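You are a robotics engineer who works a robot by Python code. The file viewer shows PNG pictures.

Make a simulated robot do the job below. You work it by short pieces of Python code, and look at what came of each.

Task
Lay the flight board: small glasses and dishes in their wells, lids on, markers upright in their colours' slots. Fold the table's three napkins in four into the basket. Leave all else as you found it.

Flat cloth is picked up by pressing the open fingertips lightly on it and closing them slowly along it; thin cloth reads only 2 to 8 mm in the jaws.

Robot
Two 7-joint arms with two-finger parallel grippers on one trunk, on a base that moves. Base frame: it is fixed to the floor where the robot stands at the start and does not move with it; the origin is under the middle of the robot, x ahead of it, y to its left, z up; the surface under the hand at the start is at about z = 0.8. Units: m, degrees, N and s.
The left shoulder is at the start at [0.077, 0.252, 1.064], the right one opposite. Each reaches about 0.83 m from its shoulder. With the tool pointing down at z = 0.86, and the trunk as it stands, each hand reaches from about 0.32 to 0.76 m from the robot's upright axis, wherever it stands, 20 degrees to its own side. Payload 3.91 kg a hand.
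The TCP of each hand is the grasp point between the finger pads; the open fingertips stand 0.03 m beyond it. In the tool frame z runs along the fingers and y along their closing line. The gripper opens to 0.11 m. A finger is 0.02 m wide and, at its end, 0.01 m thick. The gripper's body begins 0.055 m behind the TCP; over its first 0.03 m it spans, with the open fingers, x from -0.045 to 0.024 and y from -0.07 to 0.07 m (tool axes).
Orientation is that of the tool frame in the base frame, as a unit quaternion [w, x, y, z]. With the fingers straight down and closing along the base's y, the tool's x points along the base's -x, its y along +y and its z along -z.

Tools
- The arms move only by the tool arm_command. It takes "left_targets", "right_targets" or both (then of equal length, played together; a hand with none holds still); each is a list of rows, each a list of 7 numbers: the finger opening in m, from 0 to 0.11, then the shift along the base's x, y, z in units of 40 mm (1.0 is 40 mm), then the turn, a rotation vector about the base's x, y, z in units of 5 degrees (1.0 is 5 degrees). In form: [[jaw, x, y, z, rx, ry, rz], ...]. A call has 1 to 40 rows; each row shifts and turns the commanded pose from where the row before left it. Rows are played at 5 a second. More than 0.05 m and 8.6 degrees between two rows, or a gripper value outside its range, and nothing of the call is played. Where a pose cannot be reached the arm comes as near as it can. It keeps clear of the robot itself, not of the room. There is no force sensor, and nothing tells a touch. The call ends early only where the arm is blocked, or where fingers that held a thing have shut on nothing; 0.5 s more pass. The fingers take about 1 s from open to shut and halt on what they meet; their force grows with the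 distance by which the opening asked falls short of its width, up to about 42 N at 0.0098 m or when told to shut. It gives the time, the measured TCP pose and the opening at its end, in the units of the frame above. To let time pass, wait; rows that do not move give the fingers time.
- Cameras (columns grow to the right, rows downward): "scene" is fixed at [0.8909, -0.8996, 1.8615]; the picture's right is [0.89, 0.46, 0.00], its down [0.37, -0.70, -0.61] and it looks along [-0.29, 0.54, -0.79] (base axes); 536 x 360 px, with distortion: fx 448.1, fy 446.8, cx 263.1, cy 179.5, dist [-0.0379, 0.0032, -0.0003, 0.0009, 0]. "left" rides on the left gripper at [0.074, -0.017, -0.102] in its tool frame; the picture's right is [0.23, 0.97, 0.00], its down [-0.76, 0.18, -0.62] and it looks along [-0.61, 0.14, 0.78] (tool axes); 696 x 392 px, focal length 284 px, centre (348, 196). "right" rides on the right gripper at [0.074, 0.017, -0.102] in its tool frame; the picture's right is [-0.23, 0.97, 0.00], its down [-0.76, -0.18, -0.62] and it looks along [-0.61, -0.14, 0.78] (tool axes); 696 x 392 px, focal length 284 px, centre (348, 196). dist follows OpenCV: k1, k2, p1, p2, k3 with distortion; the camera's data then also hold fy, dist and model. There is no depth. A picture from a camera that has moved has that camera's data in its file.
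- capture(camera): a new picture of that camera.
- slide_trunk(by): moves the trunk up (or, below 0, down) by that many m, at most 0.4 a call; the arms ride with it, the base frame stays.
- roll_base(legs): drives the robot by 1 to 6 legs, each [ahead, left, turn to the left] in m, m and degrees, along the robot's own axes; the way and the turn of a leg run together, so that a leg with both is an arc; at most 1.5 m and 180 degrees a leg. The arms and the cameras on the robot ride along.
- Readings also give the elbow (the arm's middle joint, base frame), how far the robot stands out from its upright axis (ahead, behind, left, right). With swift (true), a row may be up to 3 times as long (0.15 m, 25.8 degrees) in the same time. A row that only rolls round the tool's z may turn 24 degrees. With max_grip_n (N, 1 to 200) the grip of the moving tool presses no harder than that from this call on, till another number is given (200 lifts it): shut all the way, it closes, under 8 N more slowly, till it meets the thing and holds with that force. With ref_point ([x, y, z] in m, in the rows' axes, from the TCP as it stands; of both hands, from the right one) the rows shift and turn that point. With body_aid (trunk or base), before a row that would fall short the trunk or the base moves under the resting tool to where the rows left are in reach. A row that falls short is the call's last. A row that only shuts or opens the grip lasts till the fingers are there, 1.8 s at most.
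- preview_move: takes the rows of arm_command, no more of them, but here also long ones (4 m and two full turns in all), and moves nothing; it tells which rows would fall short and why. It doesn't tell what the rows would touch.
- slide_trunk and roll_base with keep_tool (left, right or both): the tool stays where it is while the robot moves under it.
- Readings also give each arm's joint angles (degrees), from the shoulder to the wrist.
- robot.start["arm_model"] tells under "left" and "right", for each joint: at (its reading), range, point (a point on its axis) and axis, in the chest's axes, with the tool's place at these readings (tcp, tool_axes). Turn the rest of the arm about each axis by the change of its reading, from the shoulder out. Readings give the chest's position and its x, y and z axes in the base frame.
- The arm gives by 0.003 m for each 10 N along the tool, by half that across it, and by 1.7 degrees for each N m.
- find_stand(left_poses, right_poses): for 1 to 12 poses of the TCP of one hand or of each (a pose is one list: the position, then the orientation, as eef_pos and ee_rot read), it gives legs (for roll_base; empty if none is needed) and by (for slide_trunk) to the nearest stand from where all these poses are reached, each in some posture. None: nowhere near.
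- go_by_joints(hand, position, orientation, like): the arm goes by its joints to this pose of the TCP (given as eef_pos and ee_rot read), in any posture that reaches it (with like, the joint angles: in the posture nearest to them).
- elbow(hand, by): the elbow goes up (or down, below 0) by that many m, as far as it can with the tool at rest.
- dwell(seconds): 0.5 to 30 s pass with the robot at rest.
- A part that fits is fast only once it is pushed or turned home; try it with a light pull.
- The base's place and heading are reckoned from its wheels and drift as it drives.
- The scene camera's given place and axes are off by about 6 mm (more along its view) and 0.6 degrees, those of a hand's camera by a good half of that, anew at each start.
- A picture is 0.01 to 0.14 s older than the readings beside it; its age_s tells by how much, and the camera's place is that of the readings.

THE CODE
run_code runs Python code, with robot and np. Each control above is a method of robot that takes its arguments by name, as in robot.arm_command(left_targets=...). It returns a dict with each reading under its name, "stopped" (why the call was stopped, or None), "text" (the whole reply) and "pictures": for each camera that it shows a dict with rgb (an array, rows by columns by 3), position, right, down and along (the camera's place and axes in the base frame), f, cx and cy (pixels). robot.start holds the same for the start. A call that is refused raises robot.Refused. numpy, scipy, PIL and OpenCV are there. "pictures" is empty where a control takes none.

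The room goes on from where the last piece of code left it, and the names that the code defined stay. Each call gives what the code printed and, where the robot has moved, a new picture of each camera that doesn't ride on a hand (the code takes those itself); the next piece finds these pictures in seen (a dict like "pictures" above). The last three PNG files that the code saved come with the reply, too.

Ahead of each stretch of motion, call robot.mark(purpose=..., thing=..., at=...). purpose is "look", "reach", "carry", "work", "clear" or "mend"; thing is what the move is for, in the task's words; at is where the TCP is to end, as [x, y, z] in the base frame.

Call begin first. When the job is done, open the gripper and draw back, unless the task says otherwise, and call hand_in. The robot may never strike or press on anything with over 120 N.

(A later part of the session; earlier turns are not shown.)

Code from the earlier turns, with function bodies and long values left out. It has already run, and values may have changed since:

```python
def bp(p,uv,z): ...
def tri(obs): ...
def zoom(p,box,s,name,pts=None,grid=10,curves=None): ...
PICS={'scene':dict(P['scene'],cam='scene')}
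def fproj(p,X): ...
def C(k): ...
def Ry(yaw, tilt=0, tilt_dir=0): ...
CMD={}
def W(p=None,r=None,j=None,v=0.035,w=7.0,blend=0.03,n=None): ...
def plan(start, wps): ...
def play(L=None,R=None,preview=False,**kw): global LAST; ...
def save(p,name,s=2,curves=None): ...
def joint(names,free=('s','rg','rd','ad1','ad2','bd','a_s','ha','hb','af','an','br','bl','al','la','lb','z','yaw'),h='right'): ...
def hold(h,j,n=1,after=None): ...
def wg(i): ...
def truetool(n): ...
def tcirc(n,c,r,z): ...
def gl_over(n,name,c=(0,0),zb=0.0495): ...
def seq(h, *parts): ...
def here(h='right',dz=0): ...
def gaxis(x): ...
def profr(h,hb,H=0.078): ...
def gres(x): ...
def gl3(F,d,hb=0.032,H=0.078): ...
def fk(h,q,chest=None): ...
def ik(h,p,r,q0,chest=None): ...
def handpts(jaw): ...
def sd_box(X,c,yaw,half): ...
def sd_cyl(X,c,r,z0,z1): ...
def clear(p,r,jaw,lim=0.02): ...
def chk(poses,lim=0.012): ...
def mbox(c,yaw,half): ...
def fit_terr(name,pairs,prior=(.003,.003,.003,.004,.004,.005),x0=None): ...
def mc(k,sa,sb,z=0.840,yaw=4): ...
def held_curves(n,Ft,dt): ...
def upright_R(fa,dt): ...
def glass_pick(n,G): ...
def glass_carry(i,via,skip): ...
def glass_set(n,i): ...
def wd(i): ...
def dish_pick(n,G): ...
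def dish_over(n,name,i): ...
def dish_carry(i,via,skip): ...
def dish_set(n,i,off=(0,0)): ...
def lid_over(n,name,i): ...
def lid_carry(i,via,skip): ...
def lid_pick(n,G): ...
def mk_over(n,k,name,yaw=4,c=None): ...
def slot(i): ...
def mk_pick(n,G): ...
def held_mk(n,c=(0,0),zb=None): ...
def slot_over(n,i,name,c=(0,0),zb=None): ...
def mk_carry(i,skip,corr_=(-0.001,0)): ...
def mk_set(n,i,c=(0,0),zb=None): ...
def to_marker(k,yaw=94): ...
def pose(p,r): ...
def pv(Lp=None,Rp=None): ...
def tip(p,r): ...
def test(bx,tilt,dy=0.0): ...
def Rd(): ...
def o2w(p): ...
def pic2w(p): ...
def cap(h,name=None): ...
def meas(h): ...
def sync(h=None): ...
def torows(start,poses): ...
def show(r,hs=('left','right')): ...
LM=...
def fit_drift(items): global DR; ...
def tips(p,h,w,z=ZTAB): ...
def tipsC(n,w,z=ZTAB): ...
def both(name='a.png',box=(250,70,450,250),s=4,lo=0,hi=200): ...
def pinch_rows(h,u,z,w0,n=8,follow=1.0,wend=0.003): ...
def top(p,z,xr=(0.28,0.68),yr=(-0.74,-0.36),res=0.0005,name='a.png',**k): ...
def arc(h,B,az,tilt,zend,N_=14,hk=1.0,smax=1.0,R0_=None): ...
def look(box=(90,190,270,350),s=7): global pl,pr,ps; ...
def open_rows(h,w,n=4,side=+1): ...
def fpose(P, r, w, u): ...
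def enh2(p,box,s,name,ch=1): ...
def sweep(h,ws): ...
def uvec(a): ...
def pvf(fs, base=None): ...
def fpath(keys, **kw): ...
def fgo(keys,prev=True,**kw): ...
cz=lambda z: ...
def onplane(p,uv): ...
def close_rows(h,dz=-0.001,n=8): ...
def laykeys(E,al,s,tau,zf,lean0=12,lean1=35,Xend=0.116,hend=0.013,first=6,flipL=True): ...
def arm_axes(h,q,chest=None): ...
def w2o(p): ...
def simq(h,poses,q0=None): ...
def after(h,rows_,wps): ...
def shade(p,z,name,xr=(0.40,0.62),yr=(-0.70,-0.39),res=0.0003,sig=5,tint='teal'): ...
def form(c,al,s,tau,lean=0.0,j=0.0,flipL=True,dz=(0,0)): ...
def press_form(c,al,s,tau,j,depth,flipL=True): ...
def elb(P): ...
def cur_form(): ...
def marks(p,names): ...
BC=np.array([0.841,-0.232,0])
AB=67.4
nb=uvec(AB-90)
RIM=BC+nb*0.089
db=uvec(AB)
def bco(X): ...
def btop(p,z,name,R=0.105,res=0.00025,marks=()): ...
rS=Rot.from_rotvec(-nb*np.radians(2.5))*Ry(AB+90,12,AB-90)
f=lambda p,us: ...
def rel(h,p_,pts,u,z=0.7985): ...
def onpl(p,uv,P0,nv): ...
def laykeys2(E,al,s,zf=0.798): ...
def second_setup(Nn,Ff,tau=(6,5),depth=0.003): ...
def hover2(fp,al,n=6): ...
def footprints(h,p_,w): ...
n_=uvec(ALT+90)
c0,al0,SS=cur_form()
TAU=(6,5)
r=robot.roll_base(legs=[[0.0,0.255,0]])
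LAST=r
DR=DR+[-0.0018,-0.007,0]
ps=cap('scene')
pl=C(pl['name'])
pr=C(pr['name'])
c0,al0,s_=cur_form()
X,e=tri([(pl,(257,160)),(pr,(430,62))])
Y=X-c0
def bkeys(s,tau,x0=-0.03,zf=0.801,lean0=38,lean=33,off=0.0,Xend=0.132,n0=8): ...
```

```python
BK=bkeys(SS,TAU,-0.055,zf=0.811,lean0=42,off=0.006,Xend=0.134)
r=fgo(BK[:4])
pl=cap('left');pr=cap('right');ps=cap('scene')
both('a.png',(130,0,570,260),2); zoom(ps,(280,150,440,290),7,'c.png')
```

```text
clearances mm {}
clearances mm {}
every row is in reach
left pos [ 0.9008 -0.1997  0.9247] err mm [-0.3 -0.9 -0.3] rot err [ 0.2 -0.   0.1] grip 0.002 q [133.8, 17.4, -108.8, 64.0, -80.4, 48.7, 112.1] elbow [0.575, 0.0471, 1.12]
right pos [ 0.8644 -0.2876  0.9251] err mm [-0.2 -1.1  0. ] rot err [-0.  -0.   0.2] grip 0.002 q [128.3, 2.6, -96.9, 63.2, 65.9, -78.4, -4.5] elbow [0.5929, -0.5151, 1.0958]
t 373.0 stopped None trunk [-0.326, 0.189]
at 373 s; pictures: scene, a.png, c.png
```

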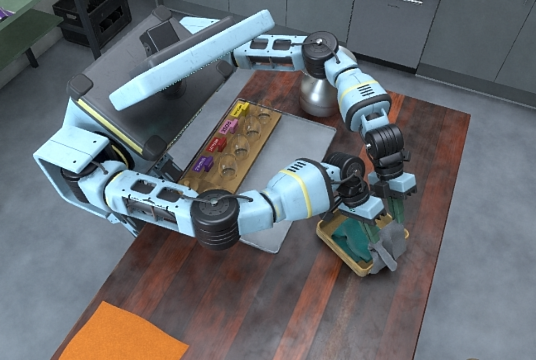

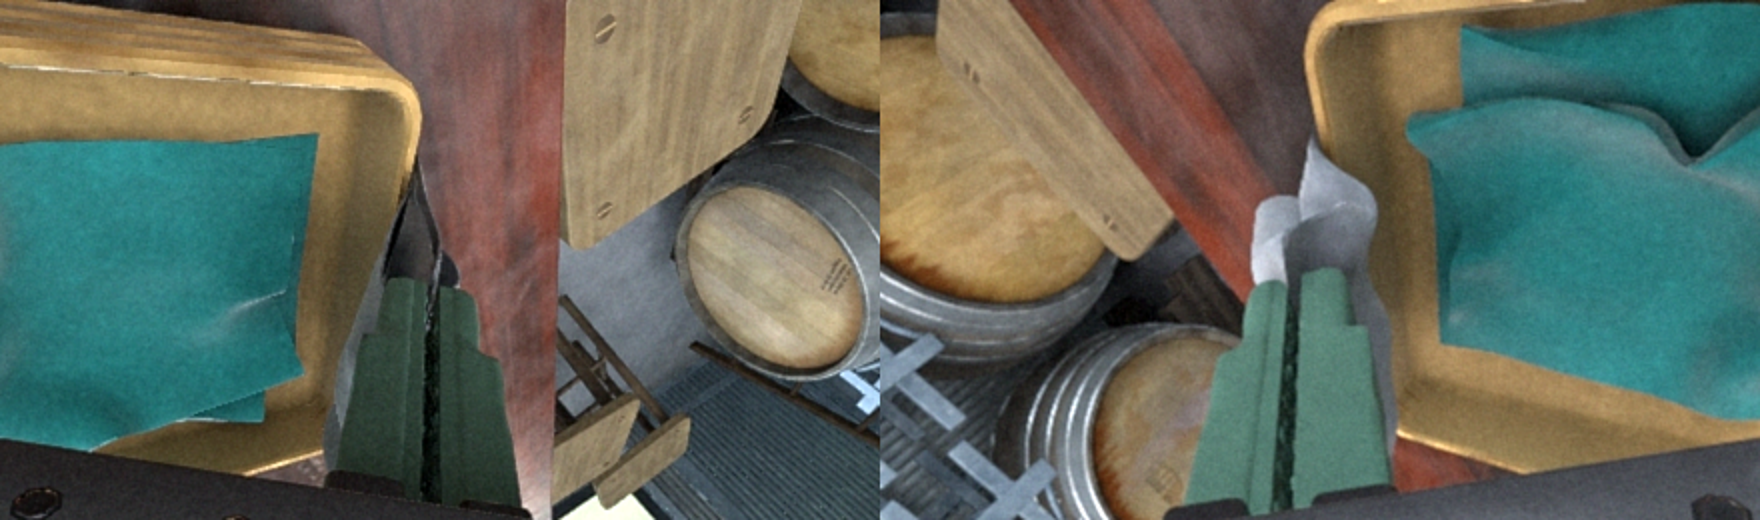

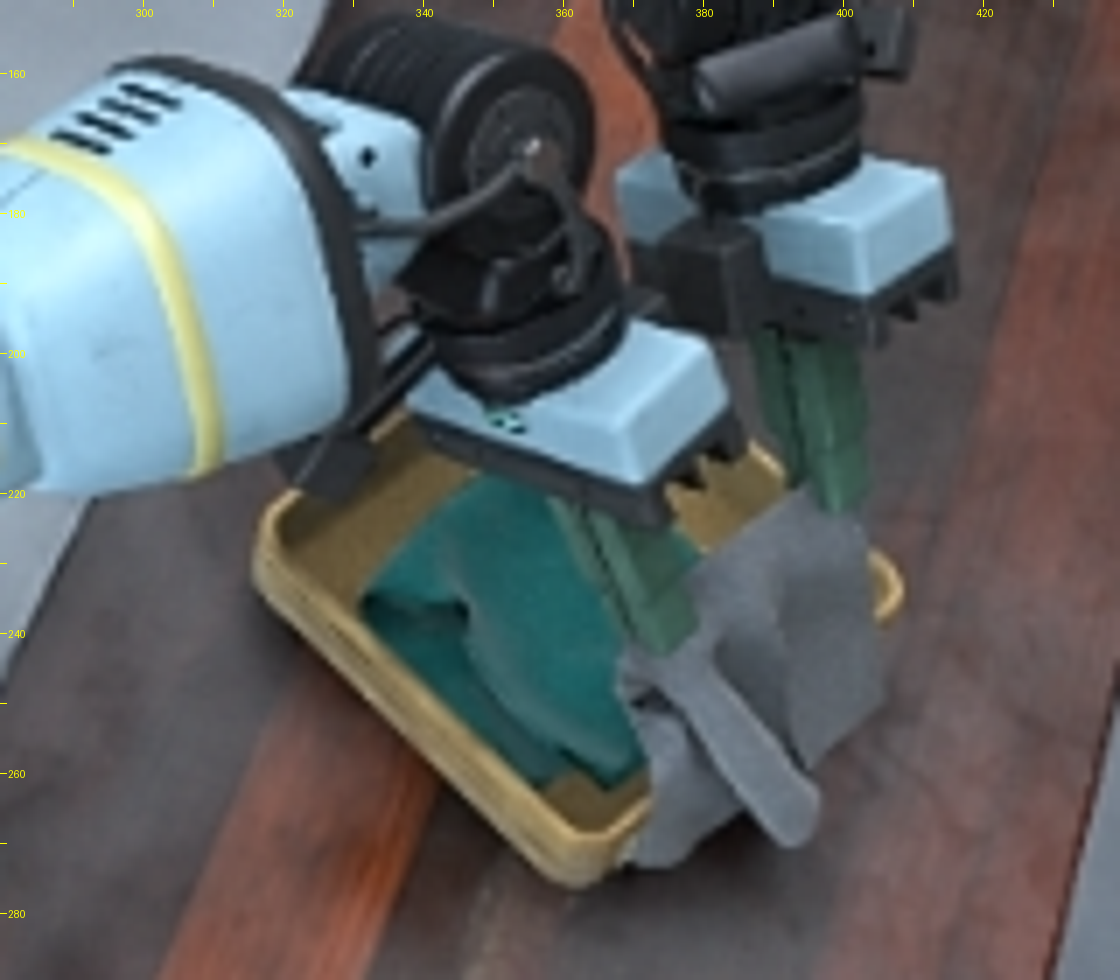

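```python
r=fgo(BK[4:])
ps=cap('scene'); zoom(ps,(300,180,420,290),9,'b.png')
def basket_release():
    oL=open_rows('left',0.028,3); oR=open_rows('right',0.028,3)
    axl=oL[-1][1].apply([0,0,1]); axr=oR[-1][1].apply([0,0,1])
    L=after('left',oL,[W(oL[-1][0]-axl*0.04,None,0.028,n=2,blend=0.012),W(oL[-1][0]-axl*0.04+[0.01,0.008,0.015],form([0,0,0],AB-6,0,(6,5),27)['left'][1],0.02,n=2,blend=0.01),W(*tip([0.845,-0.205,0.89],Ry(AB+90,12,AB-90)),0.0,n=11)])
    R=after('right',oR,[W(oR[-1][0]-axr*0.04,None,0.028,n=2,blend=0.012),W(*tip([0.70,-0.36,0.92],Ry(80,15,0)),0.04,n=5,blend=0.04),W(*tip([0.56,-0.39,0.935],Ry(92)),0.04,n=6)])
    return L,R
if r and not r['stopped']:
    L,R=basket_release(); elb({'left':L,'right':R}); chk(R[3:])
    robot.mark(purpose='clear',thing='grey napkin',at=[float(x) for x in L[-1][0]])
    r=play(L,R,preview=True)
    if 'every row' in r['text']:
        r=play(L,R)
        pl=cap('left');ps=cap('scene'); btop(pl,0.815,'a.png'); zoom(ps,(300,180,420,290),9,'c.png')
```

```text
clearances mm {'fing/basket': -10.3}
clearances mm {'fing/basket': -10.2}
every row is in reach
left pos [ 0.8045 -0.1598  0.8535] err mm [-0.6 -1.  -0.5] rot err [0.1 0.2 0. ] grip 0.002 q [136.5, 31.7, -119.1, 95.5, -100.6, 39.1, 137.3] elbow [0.545, 0.126, 1.1229]
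right pos [ 0.7691 -0.2475  0.8536] err mm [ 0.5 -1.  -0.5] rot err [-0.  -0.   0.2] grip 0.002 q [124.3, 2.5, -101.6, 83.0, 60.0, -82.6, 16.7] elbow [0.595, -0.5151, 1.0702]
t 375.0 stopped None trunk [-0.326, 0.189]
left min elbow z 1.123 q7 range 26 136 q6 73 ik err 0.0
right min elbow z 1.071 q7 range -1 17 q6 95 ik err 0.0
clearances mm {'fing/basket': 6.5}
every row is in reach
left pos [ 0.8387 -0.2046  0.9189] err mm [-0.5 -2.  -0.4] rot err [-0.1 -0.  -0.2] grip 0.0 q [135.7, 12.6, -107.5, 63.6, -76.9, 72.3, 26.0] elbow [0.579, 0.019, 1.1309]
right pos [ 0.5602 -0.3911  0.965 ] err mm [ 0.2 -1.1 -0. ] rot err [-0.1 -0.1 -0.1] grip 0.0408 q [133.8, 35.0, -84.4, 124.8, 104.6, -94.5, -0.8] elbow [0.547, -0.6971, 1.124]
t 379.1 stopped None trunk [-0.326, 0.189]
at 379 s; pictures: scene, b.png, a.png, c.png
```

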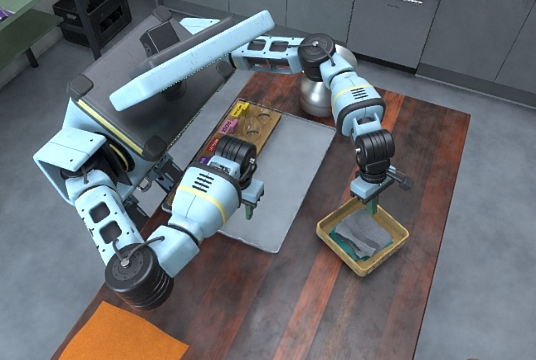

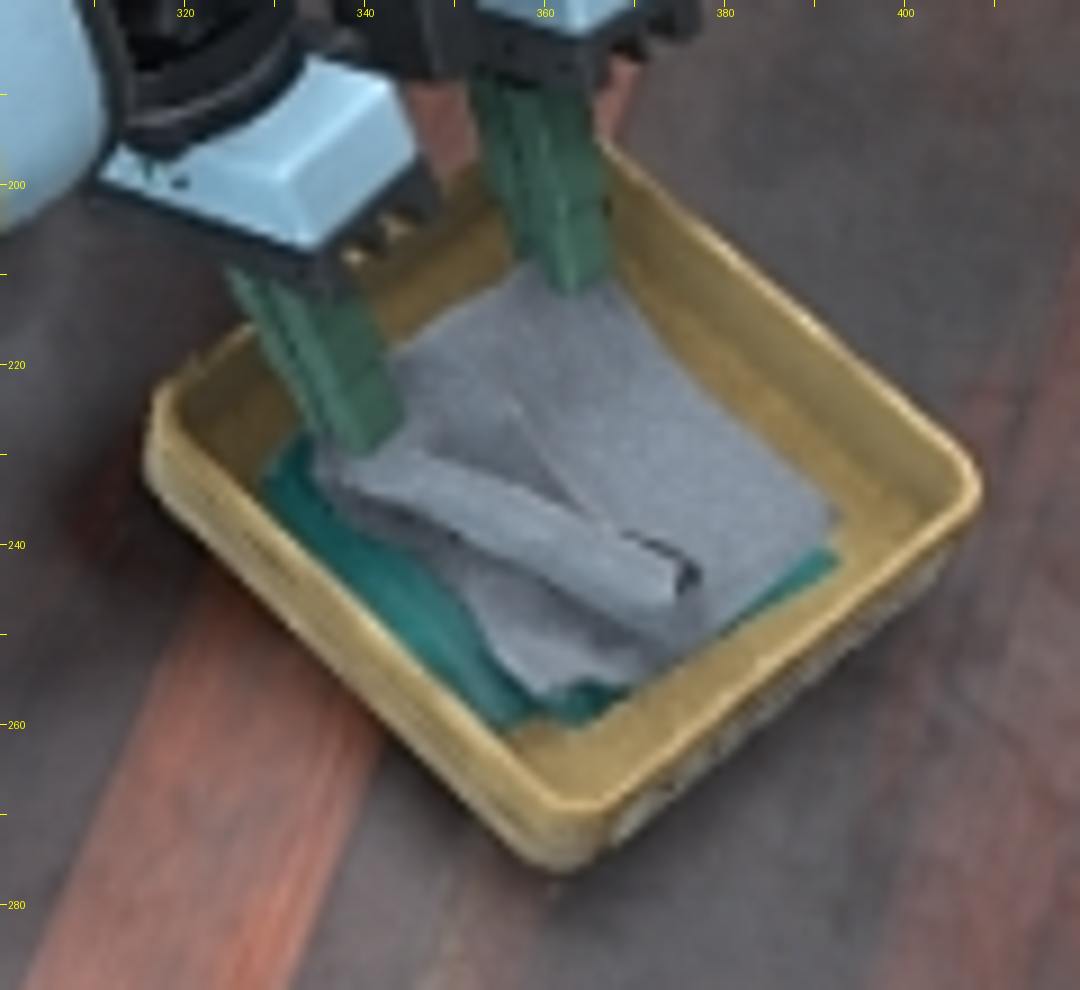

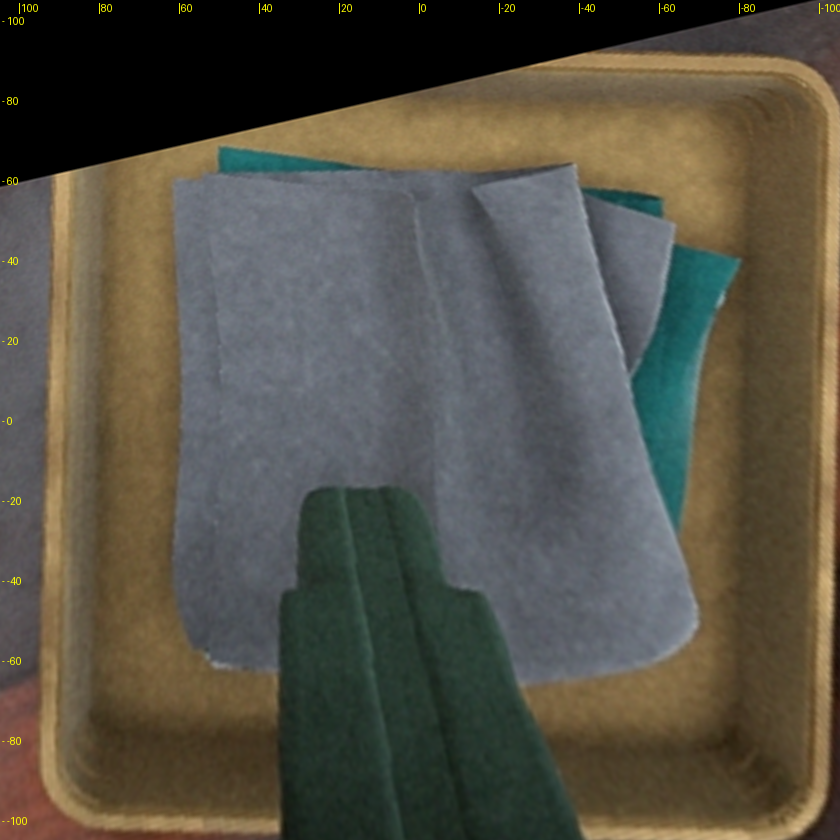

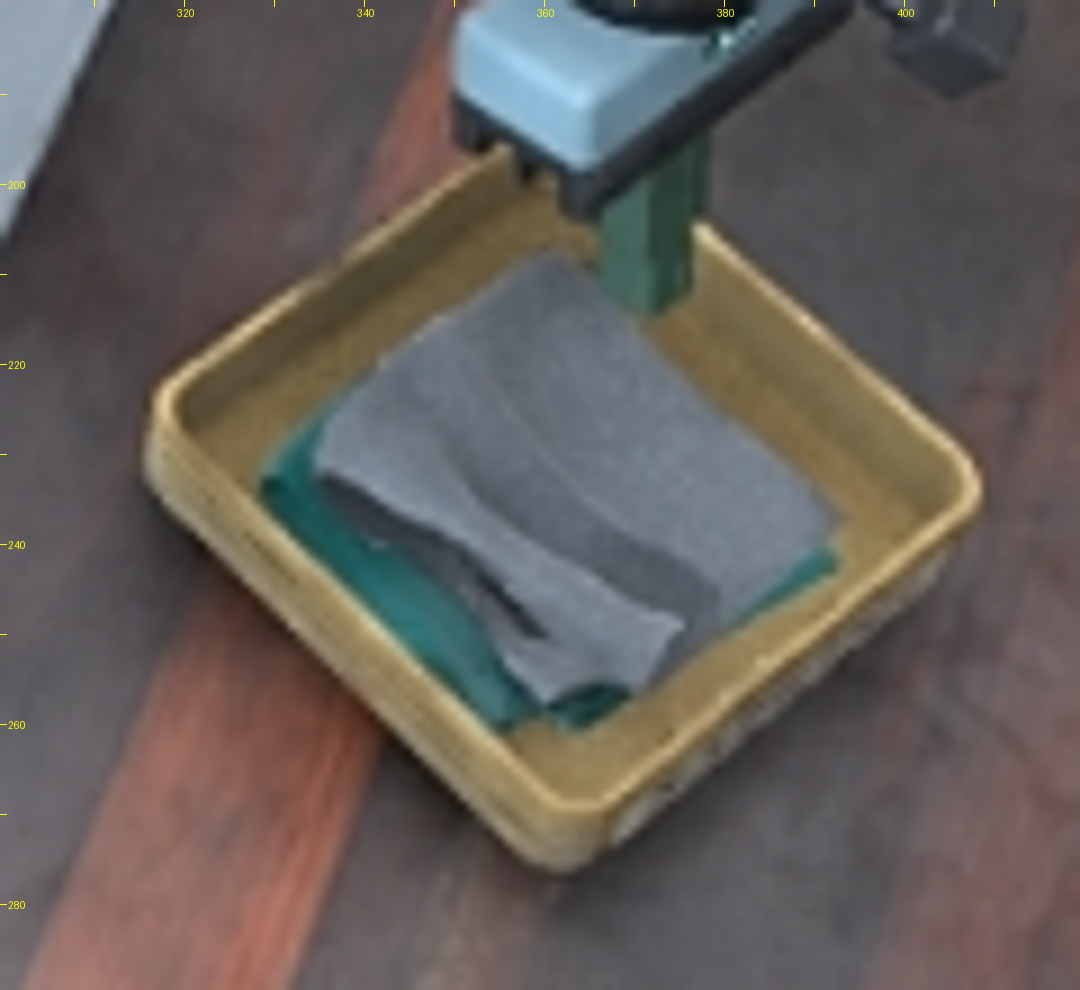

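```python
PIN=BC+nb*0.036+db*0.022+[0,0,0.8095]
pe=fpose(PIN,rS,0.0,db)
robot.mark(purpose='work',thing='grey napkin, smoothing the fold',at=[float(x) for x in pe])
L=plan(CMD['left'],[W(pe+[0,0,0.03],rS,0.0,n=3,blend=0.012),W(pe+[0,0,0.006],n=2,blend=0.003),W(pe,n=2)])
r=play(L,None)
ez=(meas('left')[0]-CMD['left'][0])[2]; print(ez)
PIN2=PIN+[0,0,np.clip(ez-0.0014,-0.002,0.003)]
r=play([(fpose(PIN2,rS,w,db),rS,w) for w in np.linspace(0.007,0.068,9)],None)
pl=cap('left'); zoom(pl,(160,20,560,260),3,'a.png')
p0=CMD['left'][0]
L=plan(CMD['left'],[W(p0+[-0.008,0,0.08],None,0.05,n=3,blend=0.03),W(*tip([0.565,-0.18,0.945],Ry(92)),0.04,n=11)]); elb({'left':L}); chk(L[3:])
robot.mark(purpose='reach',thing='orange napkin, middle line',at=[0.47,-0.725,0.829])
r=play(L,None,preview=True)
if 'every row' in r['text']:
    r=play(L,None); ps=cap('scene'); zoom(ps,(300,180,420,290),9,'c.png')
```

```text
left pos [ 0.8749 -0.2285  0.8389] err mm [-0.6 -1.9 -0.1] rot err [ 0.2  0.1 -0.2] grip 0.0 q [124.5, 2.4, -106.8, 42.1, -76.9, 68.6, 15.8] elbow [0.589, -0.041, 1.0673]
t 380.7 stopped None trunk [-0.326, 0.189]
-0.00013459556555683871
left pos [ 0.8624 -0.259   0.8399] err mm [-0.1 -1.   0.9] rot err [ 0.4 -0.1  0.1] grip 0.0688 q [125.0, 0.0, -107.1, 44.0, -77.7, 68.2, 20.4] elbow [0.588, -0.0539, 1.07]
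t 383.4 stopped None trunk [-0.326, 0.189]
left min elbow z 1.085 q7 range -1 24 q6 84 ik err 0.0
clearances mm {}
every row is in reach
left pos [ 0.5648 -0.1809  0.9745] err mm [-0.2 -0.9 -0.5] rot err [-0.2 -0.   0.1] grip 0.0408 q [148.4, 31.9, -98.7, 122.0, -68.3, 83.0, -1.1] elbow [0.5229, 0.1239, 1.1899]
t 386.7 stopped None trunk [-0.326, 0.189]
at 387 s; pictures: scene, a.png, c.png
```

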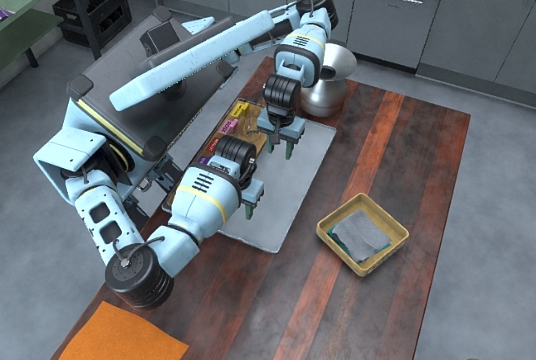

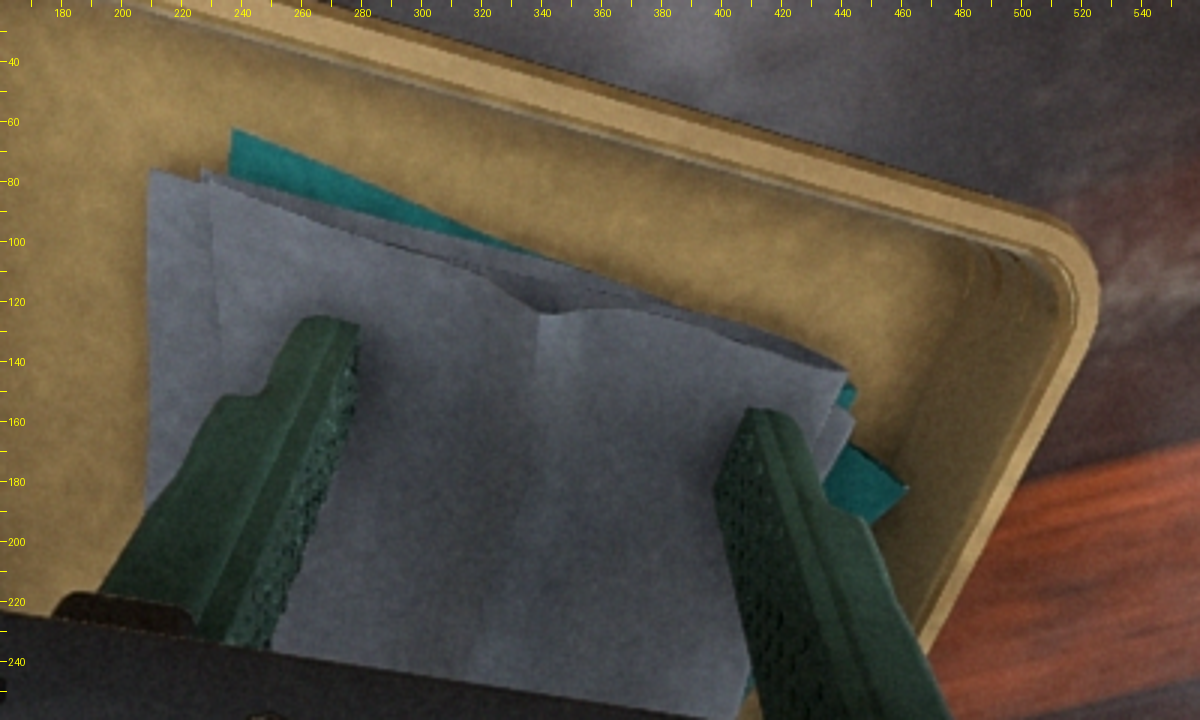

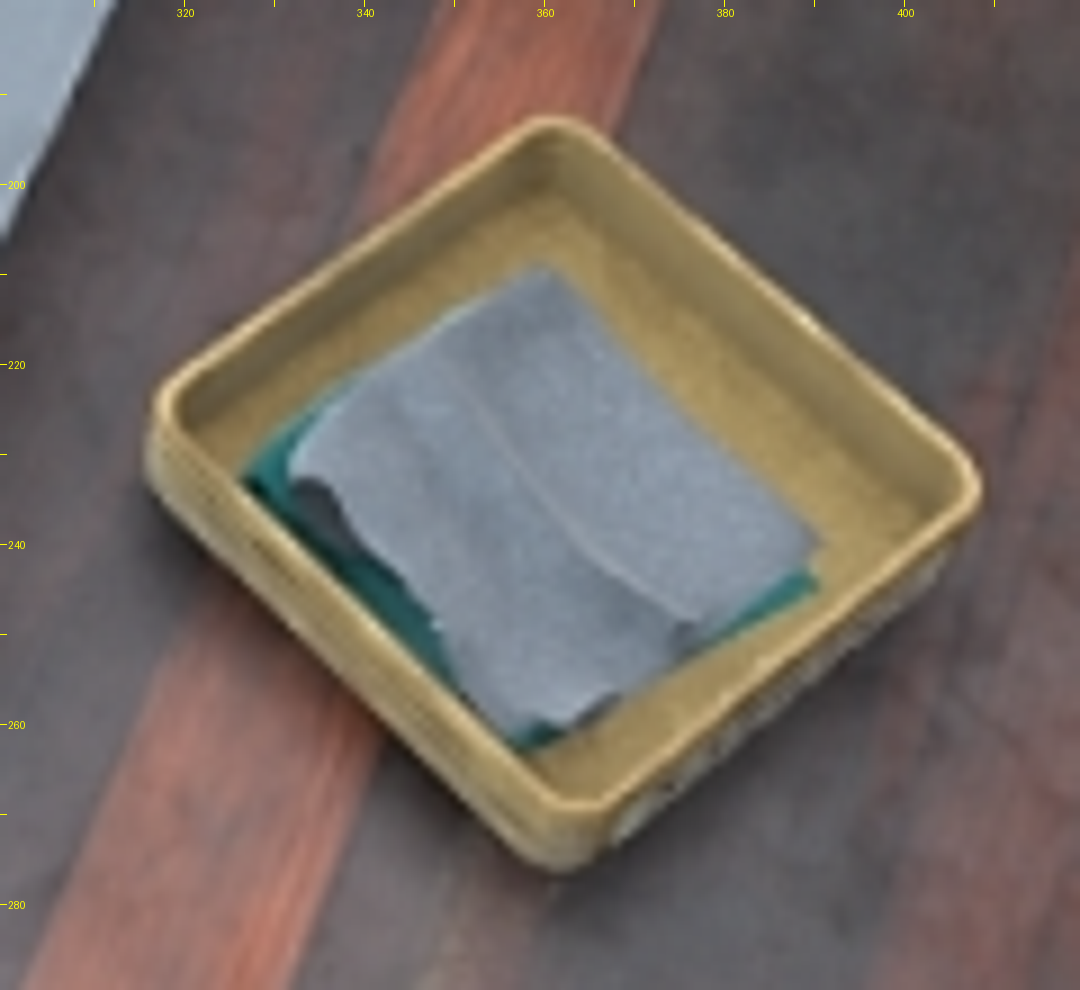

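```python
ps=cap('scene'); save(ps,'a.png',2)
zoom(ps,(90,190,290,360),6,'b.png')
print(LAST['text'])
```

```text
t: 386.7
left_eef_pos: [0.5706, -0.1804, 0.9745]
left_ee_rot: [0.001, 0.723, -0.691, 0.001]
left_grip_width: 0.0408
left_joint angles: [148.4, 31.9, -98.7, 122.0, -68.3, 83.0, -1.1]
left_elbow: [0.5229, 0.1239, 1.1899]
right_eef_pos: [0.5679, -0.3906, 0.9647]
right_ee_rot: [0.0, 0.721, -0.693, 0.001]
right_grip_width: 0.0408
right_joint angles: [133.6, 35.0, -84.2, 124.9, 104.5, -94.7, -0.7]
right_elbow: [0.5472, -0.6971, 1.1221]
left joints allow a turn about the tool's z of: [170.0, -180.0]
trunk travel left (down, up): [-0.326, 0.189]
robot x, y, heading: [0.1843, -0.2812, 0.4]
stands out: [0.45, 0.31, 0.47, 0.48]
chest position: [0.2418, -0.2819, 1.0731]
chest axes: [[0.8458, 0.0103, -0.5334], [-0.0122, 0.9999, -0.0001], [0.5334, 0.0066, 0.8458]]
at 387 s; pictures: a.png, b.png
```

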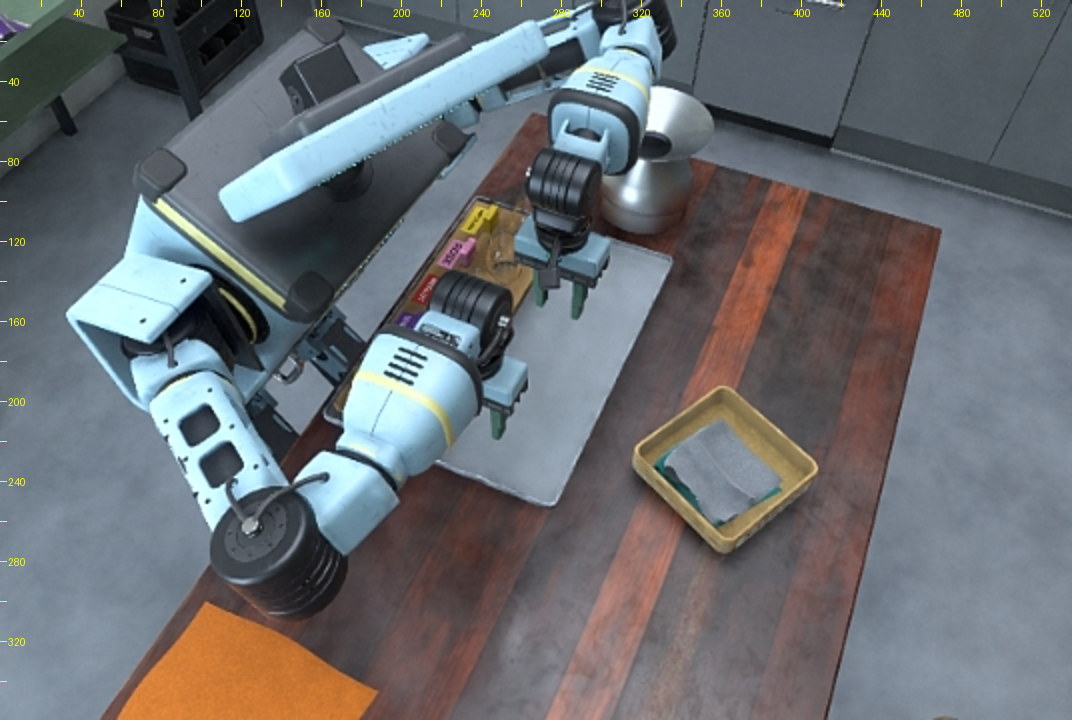

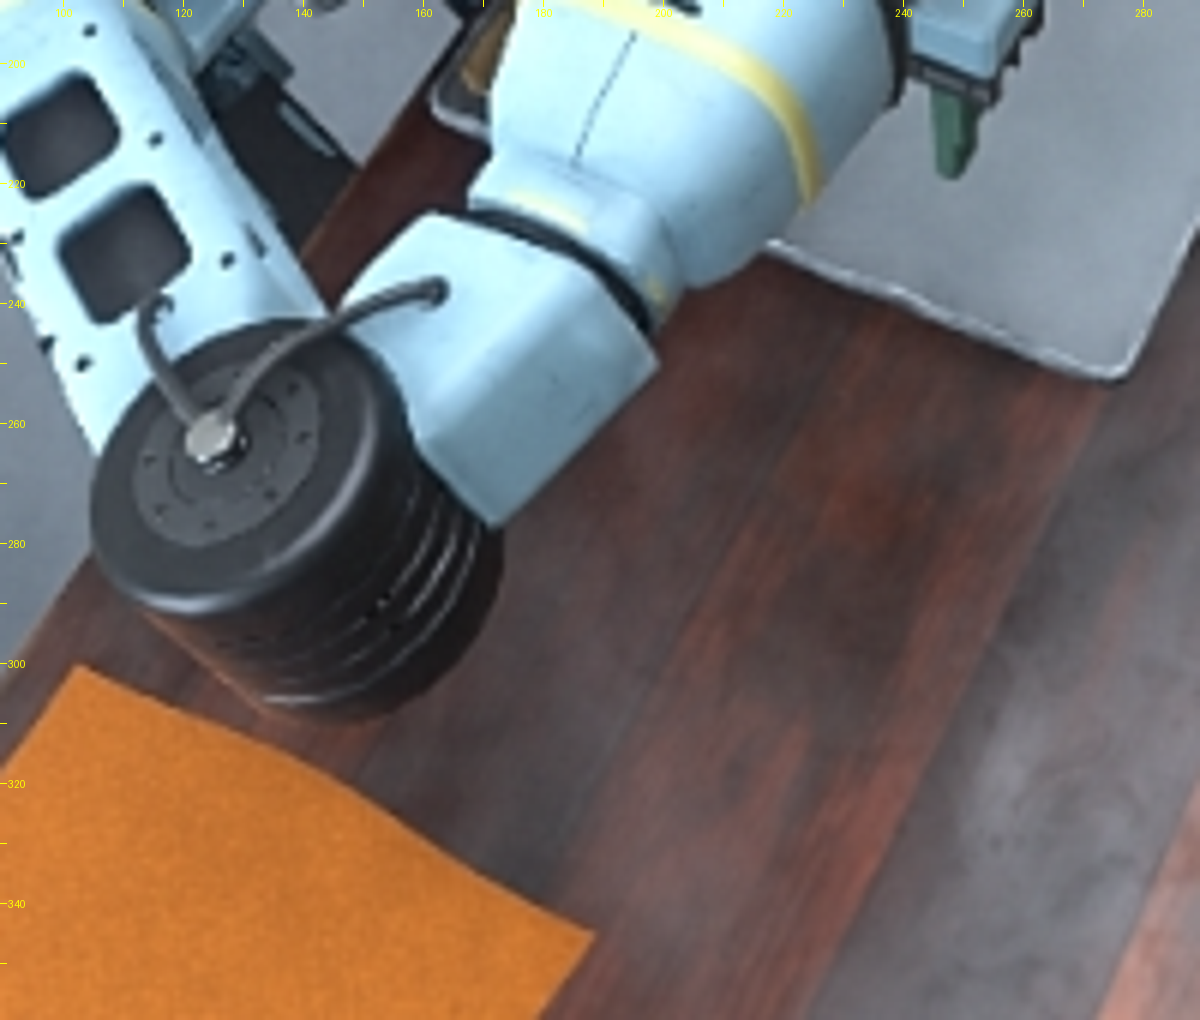

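```python
c=[]
for k in PICS:
    p=C(k)
    X=np.array([[0.46,-1.2,0.8],[0.46,-1.3,1.0]])
    d=(X-p['position'])@np.array(p['along'])
    uv=fproj(p,X); H,Wd=p['rgb'].shape[:2]
    if d[0]>0 and 0<uv[0,0]<Wd and 0<uv[0,1]<H: c.append((k,uv.round().tolist(),np.round(p['position'],2).tolist()))
print(len(c)); 
for x in c[-25:]: print(x)
```

```text
7
('l116', [[452.0, 284.0], [489.0, 392.0]], [0.49, -0.55, 1.21])
('l127', [[343.0, 373.0], [347.0, 485.0]], [0.58, -0.37, 1.1])
('l130', [[342.0, 373.0], [347.0, 485.0]], [0.58, -0.37, 1.1])
('l135', [[434.0, 365.0], [471.0, 479.0]], [0.54, -0.38, 1.06])
('l222', [[556.0, 302.0], [647.0, 419.0]], [0.8, -0.52, 1.1])
('l225', [[556.0, 302.0], [648.0, 419.0]], [0.8, -0.52, 1.1])
('l227', [[624.0, 324.0], [716.0, 431.0]], [0.8, -0.26, 1.1])
at 387 s; pictures: none, as the robot has not moved
```

```python
for k,n in (('l116','a.png'),('l222','b.png')):
    p=C(k)
    cur=[fproj(p,np.array([[0.32,-0.7,0.8],[0.32,-1.0,0.8],[0.32,-1.3,0.8],[0.6,-1.3,0.8],[0.6,-1.0,0.8]]))]
    save(p,n,2,curves=cur)
```

```text
at 387 s; pictures: a.png, b.png
```

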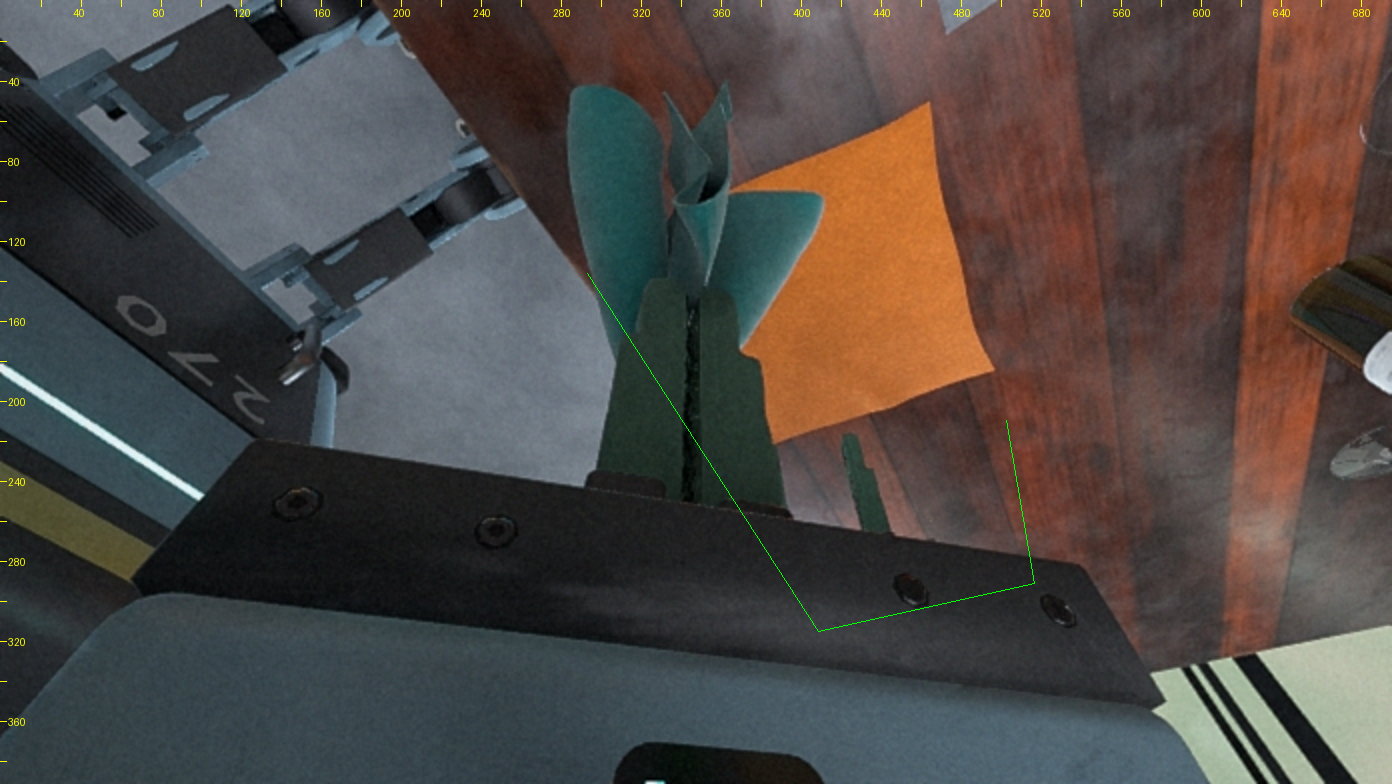

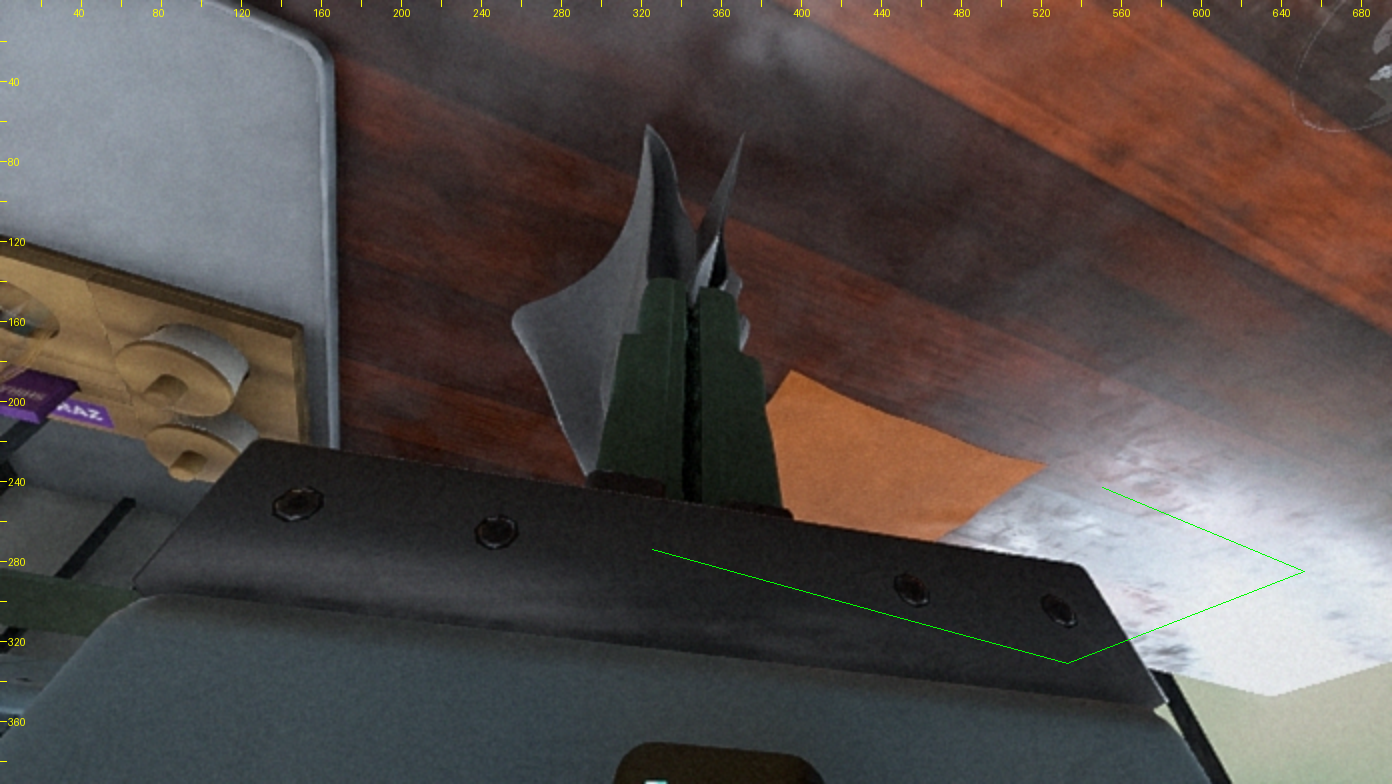

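```python
p=C('l116'); print(bp(p,[[566,335],[690,313]],0.798))
p=C('l222'); print(bp(p,[[584,337],[636,348],[690,332]],0.798))
for k,n in (('l227','a.png'),('l135','b.png'),('l127','c.png')):
    save(C(k),n,2)
```

```text
[[ 0.7148 -1.6128  0.798 ]
 [ 1.0201 -1.6135  0.798 ]]
[[ 0.355  -1.4566  0.798 ]
 [ 0.3738 -1.6625  0.798 ]
 [ 0.5091 -1.6517  0.798 ]]
at 387 s; pictures: a.png, b.png, c.png
```

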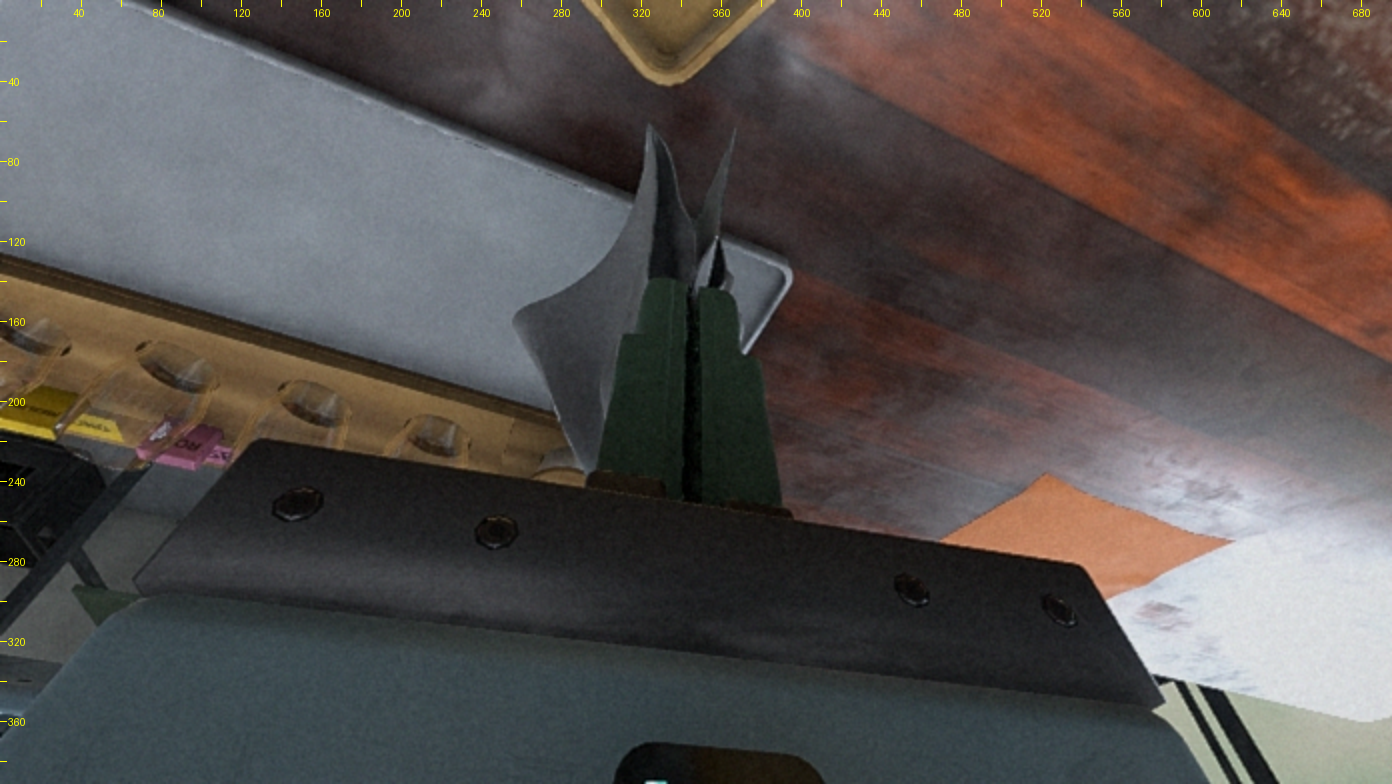

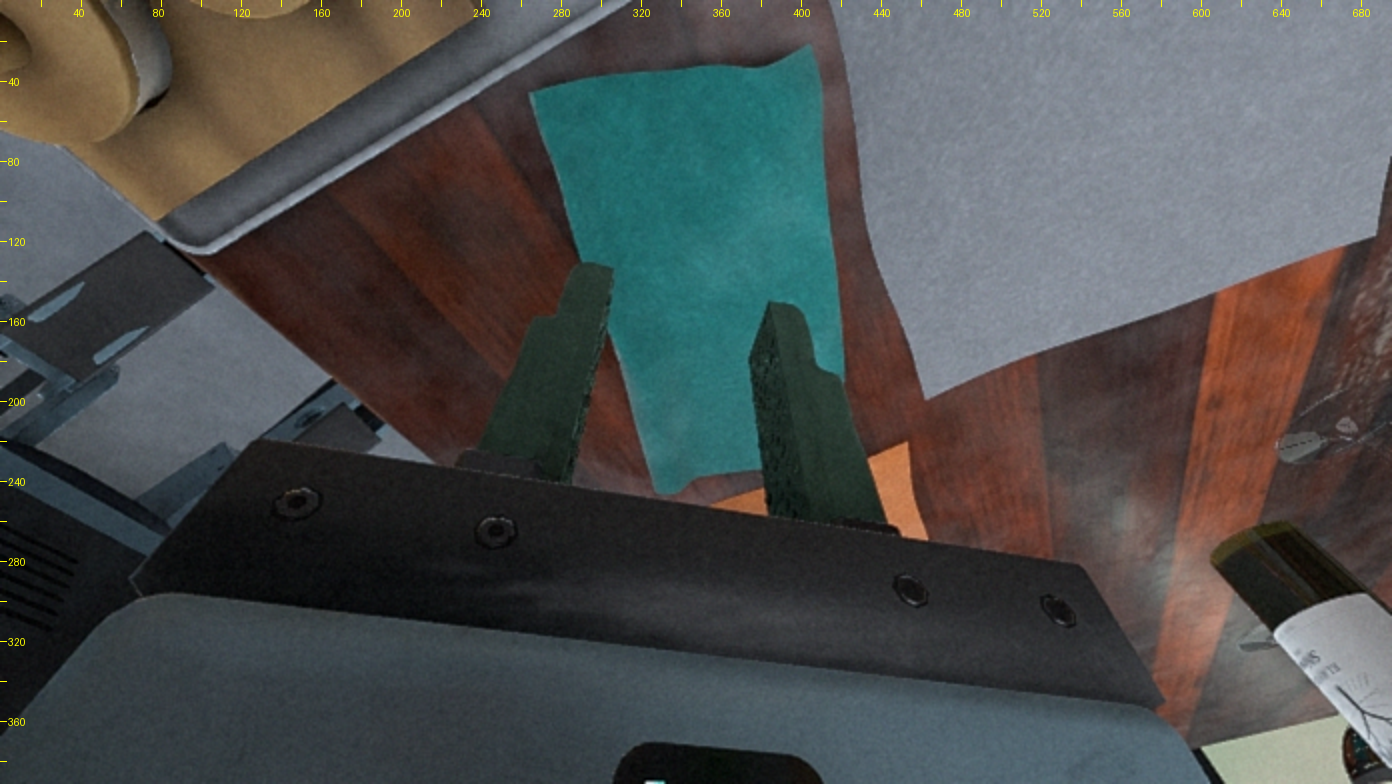

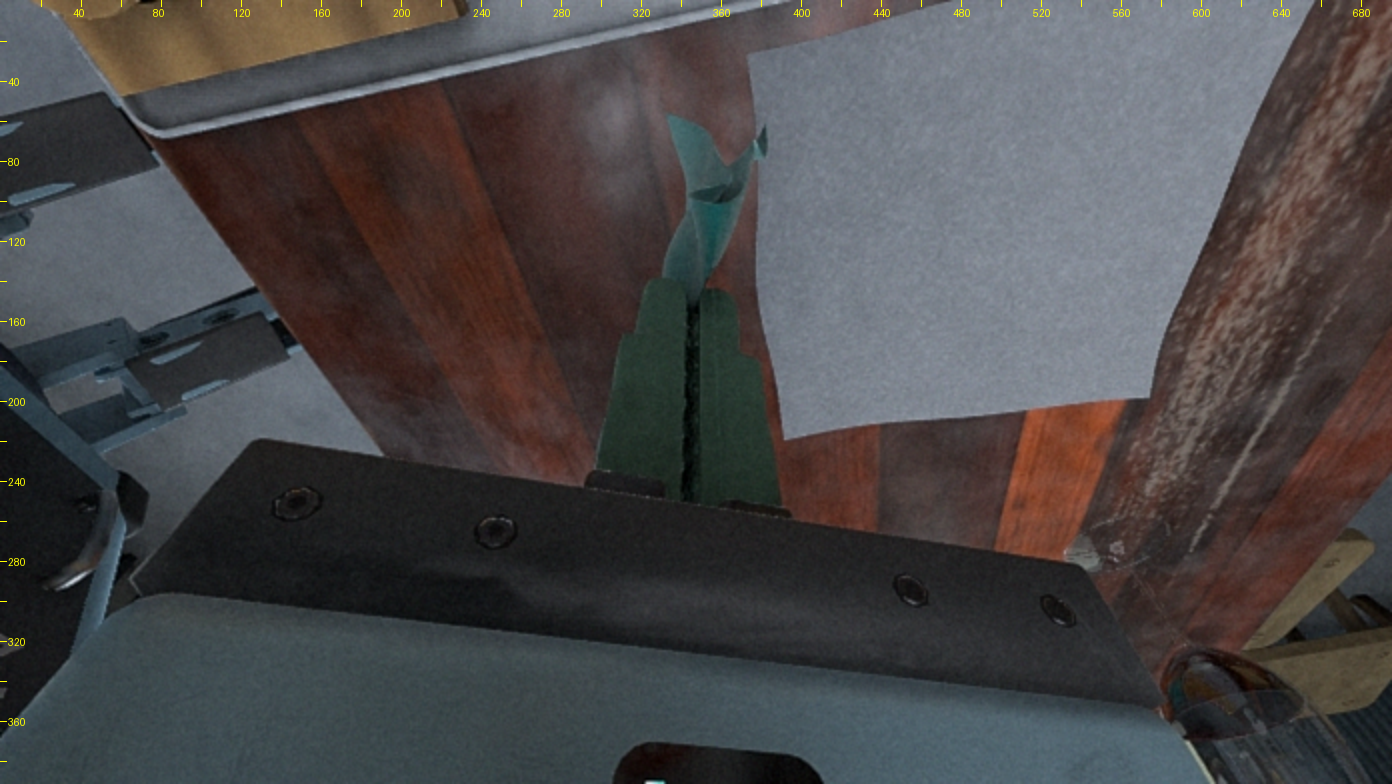

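```python
robot.mark(purpose='reach',thing='orange napkin',at=[0.47,-0.725,0.83])
r=robot.roll_base(legs=[[-0.09,-0.54,0]]); LAST=r; print(r['text'])
DR=DR+np.array([0,0.013,0]); sync(); print(CMD['left'][0],CMD['right'][0])
pl=cap('left'); pr=cap('right'); ps=cap('scene')
OC=np.array([[0.339,-0.702,0.798],[0.591,-0.693,0.798],[0.602,-0.941,0.798],[0.351,-0.951,0.798],[0.339,-0.702,0.798]])
save(pl,'a.png',2,curves=[fproj(pl,OC)]); save(pr,'b.png',2,curves=[fproj(pr,OC)]); print(pl['name'],pr['name'])
```

```text
t: 392.0
left_eef_pos: [0.4858, -0.7385, 0.9741]
left_ee_rot: [0.002, 0.724, -0.69, 0.0]
left_grip_width: 0.0408
left_joint angles: [148.3, 31.7, -98.7, 121.8, -68.2, 83.0, -0.9]
left_elbow: [0.4391, -0.434, 1.19]
right_eef_pos: [0.4835, -0.9479, 0.9648]
right_ee_rot: [-0.001, 0.722, -0.692, 0.002]
right_grip_width: 0.0408
right_joint angles: [133.6, 35.0, -84.2, 124.9, 104.5, -94.7, -0.7]
right_elbow: [0.463, -1.2539, 1.122]
trunk travel left (down, up): [-0.325, 0.189]
robot x, y, heading: [0.1003, -0.8386, 0.8]
stands out: [0.45, 0.31, 0.47, 0.48]
chest position: [0.157, -0.8397, 1.073]
chest axes: [[0.8458, 0.0115, -0.5334], [-0.0139, 0.9999, -0.0005], [0.5334, 0.0078, 0.8458]]
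[ 0.4751 -0.7252  0.9741] [ 0.4709 -0.9346  0.9648]
l241 r242
at 392 s; pictures: scene, a.png, b.png
```

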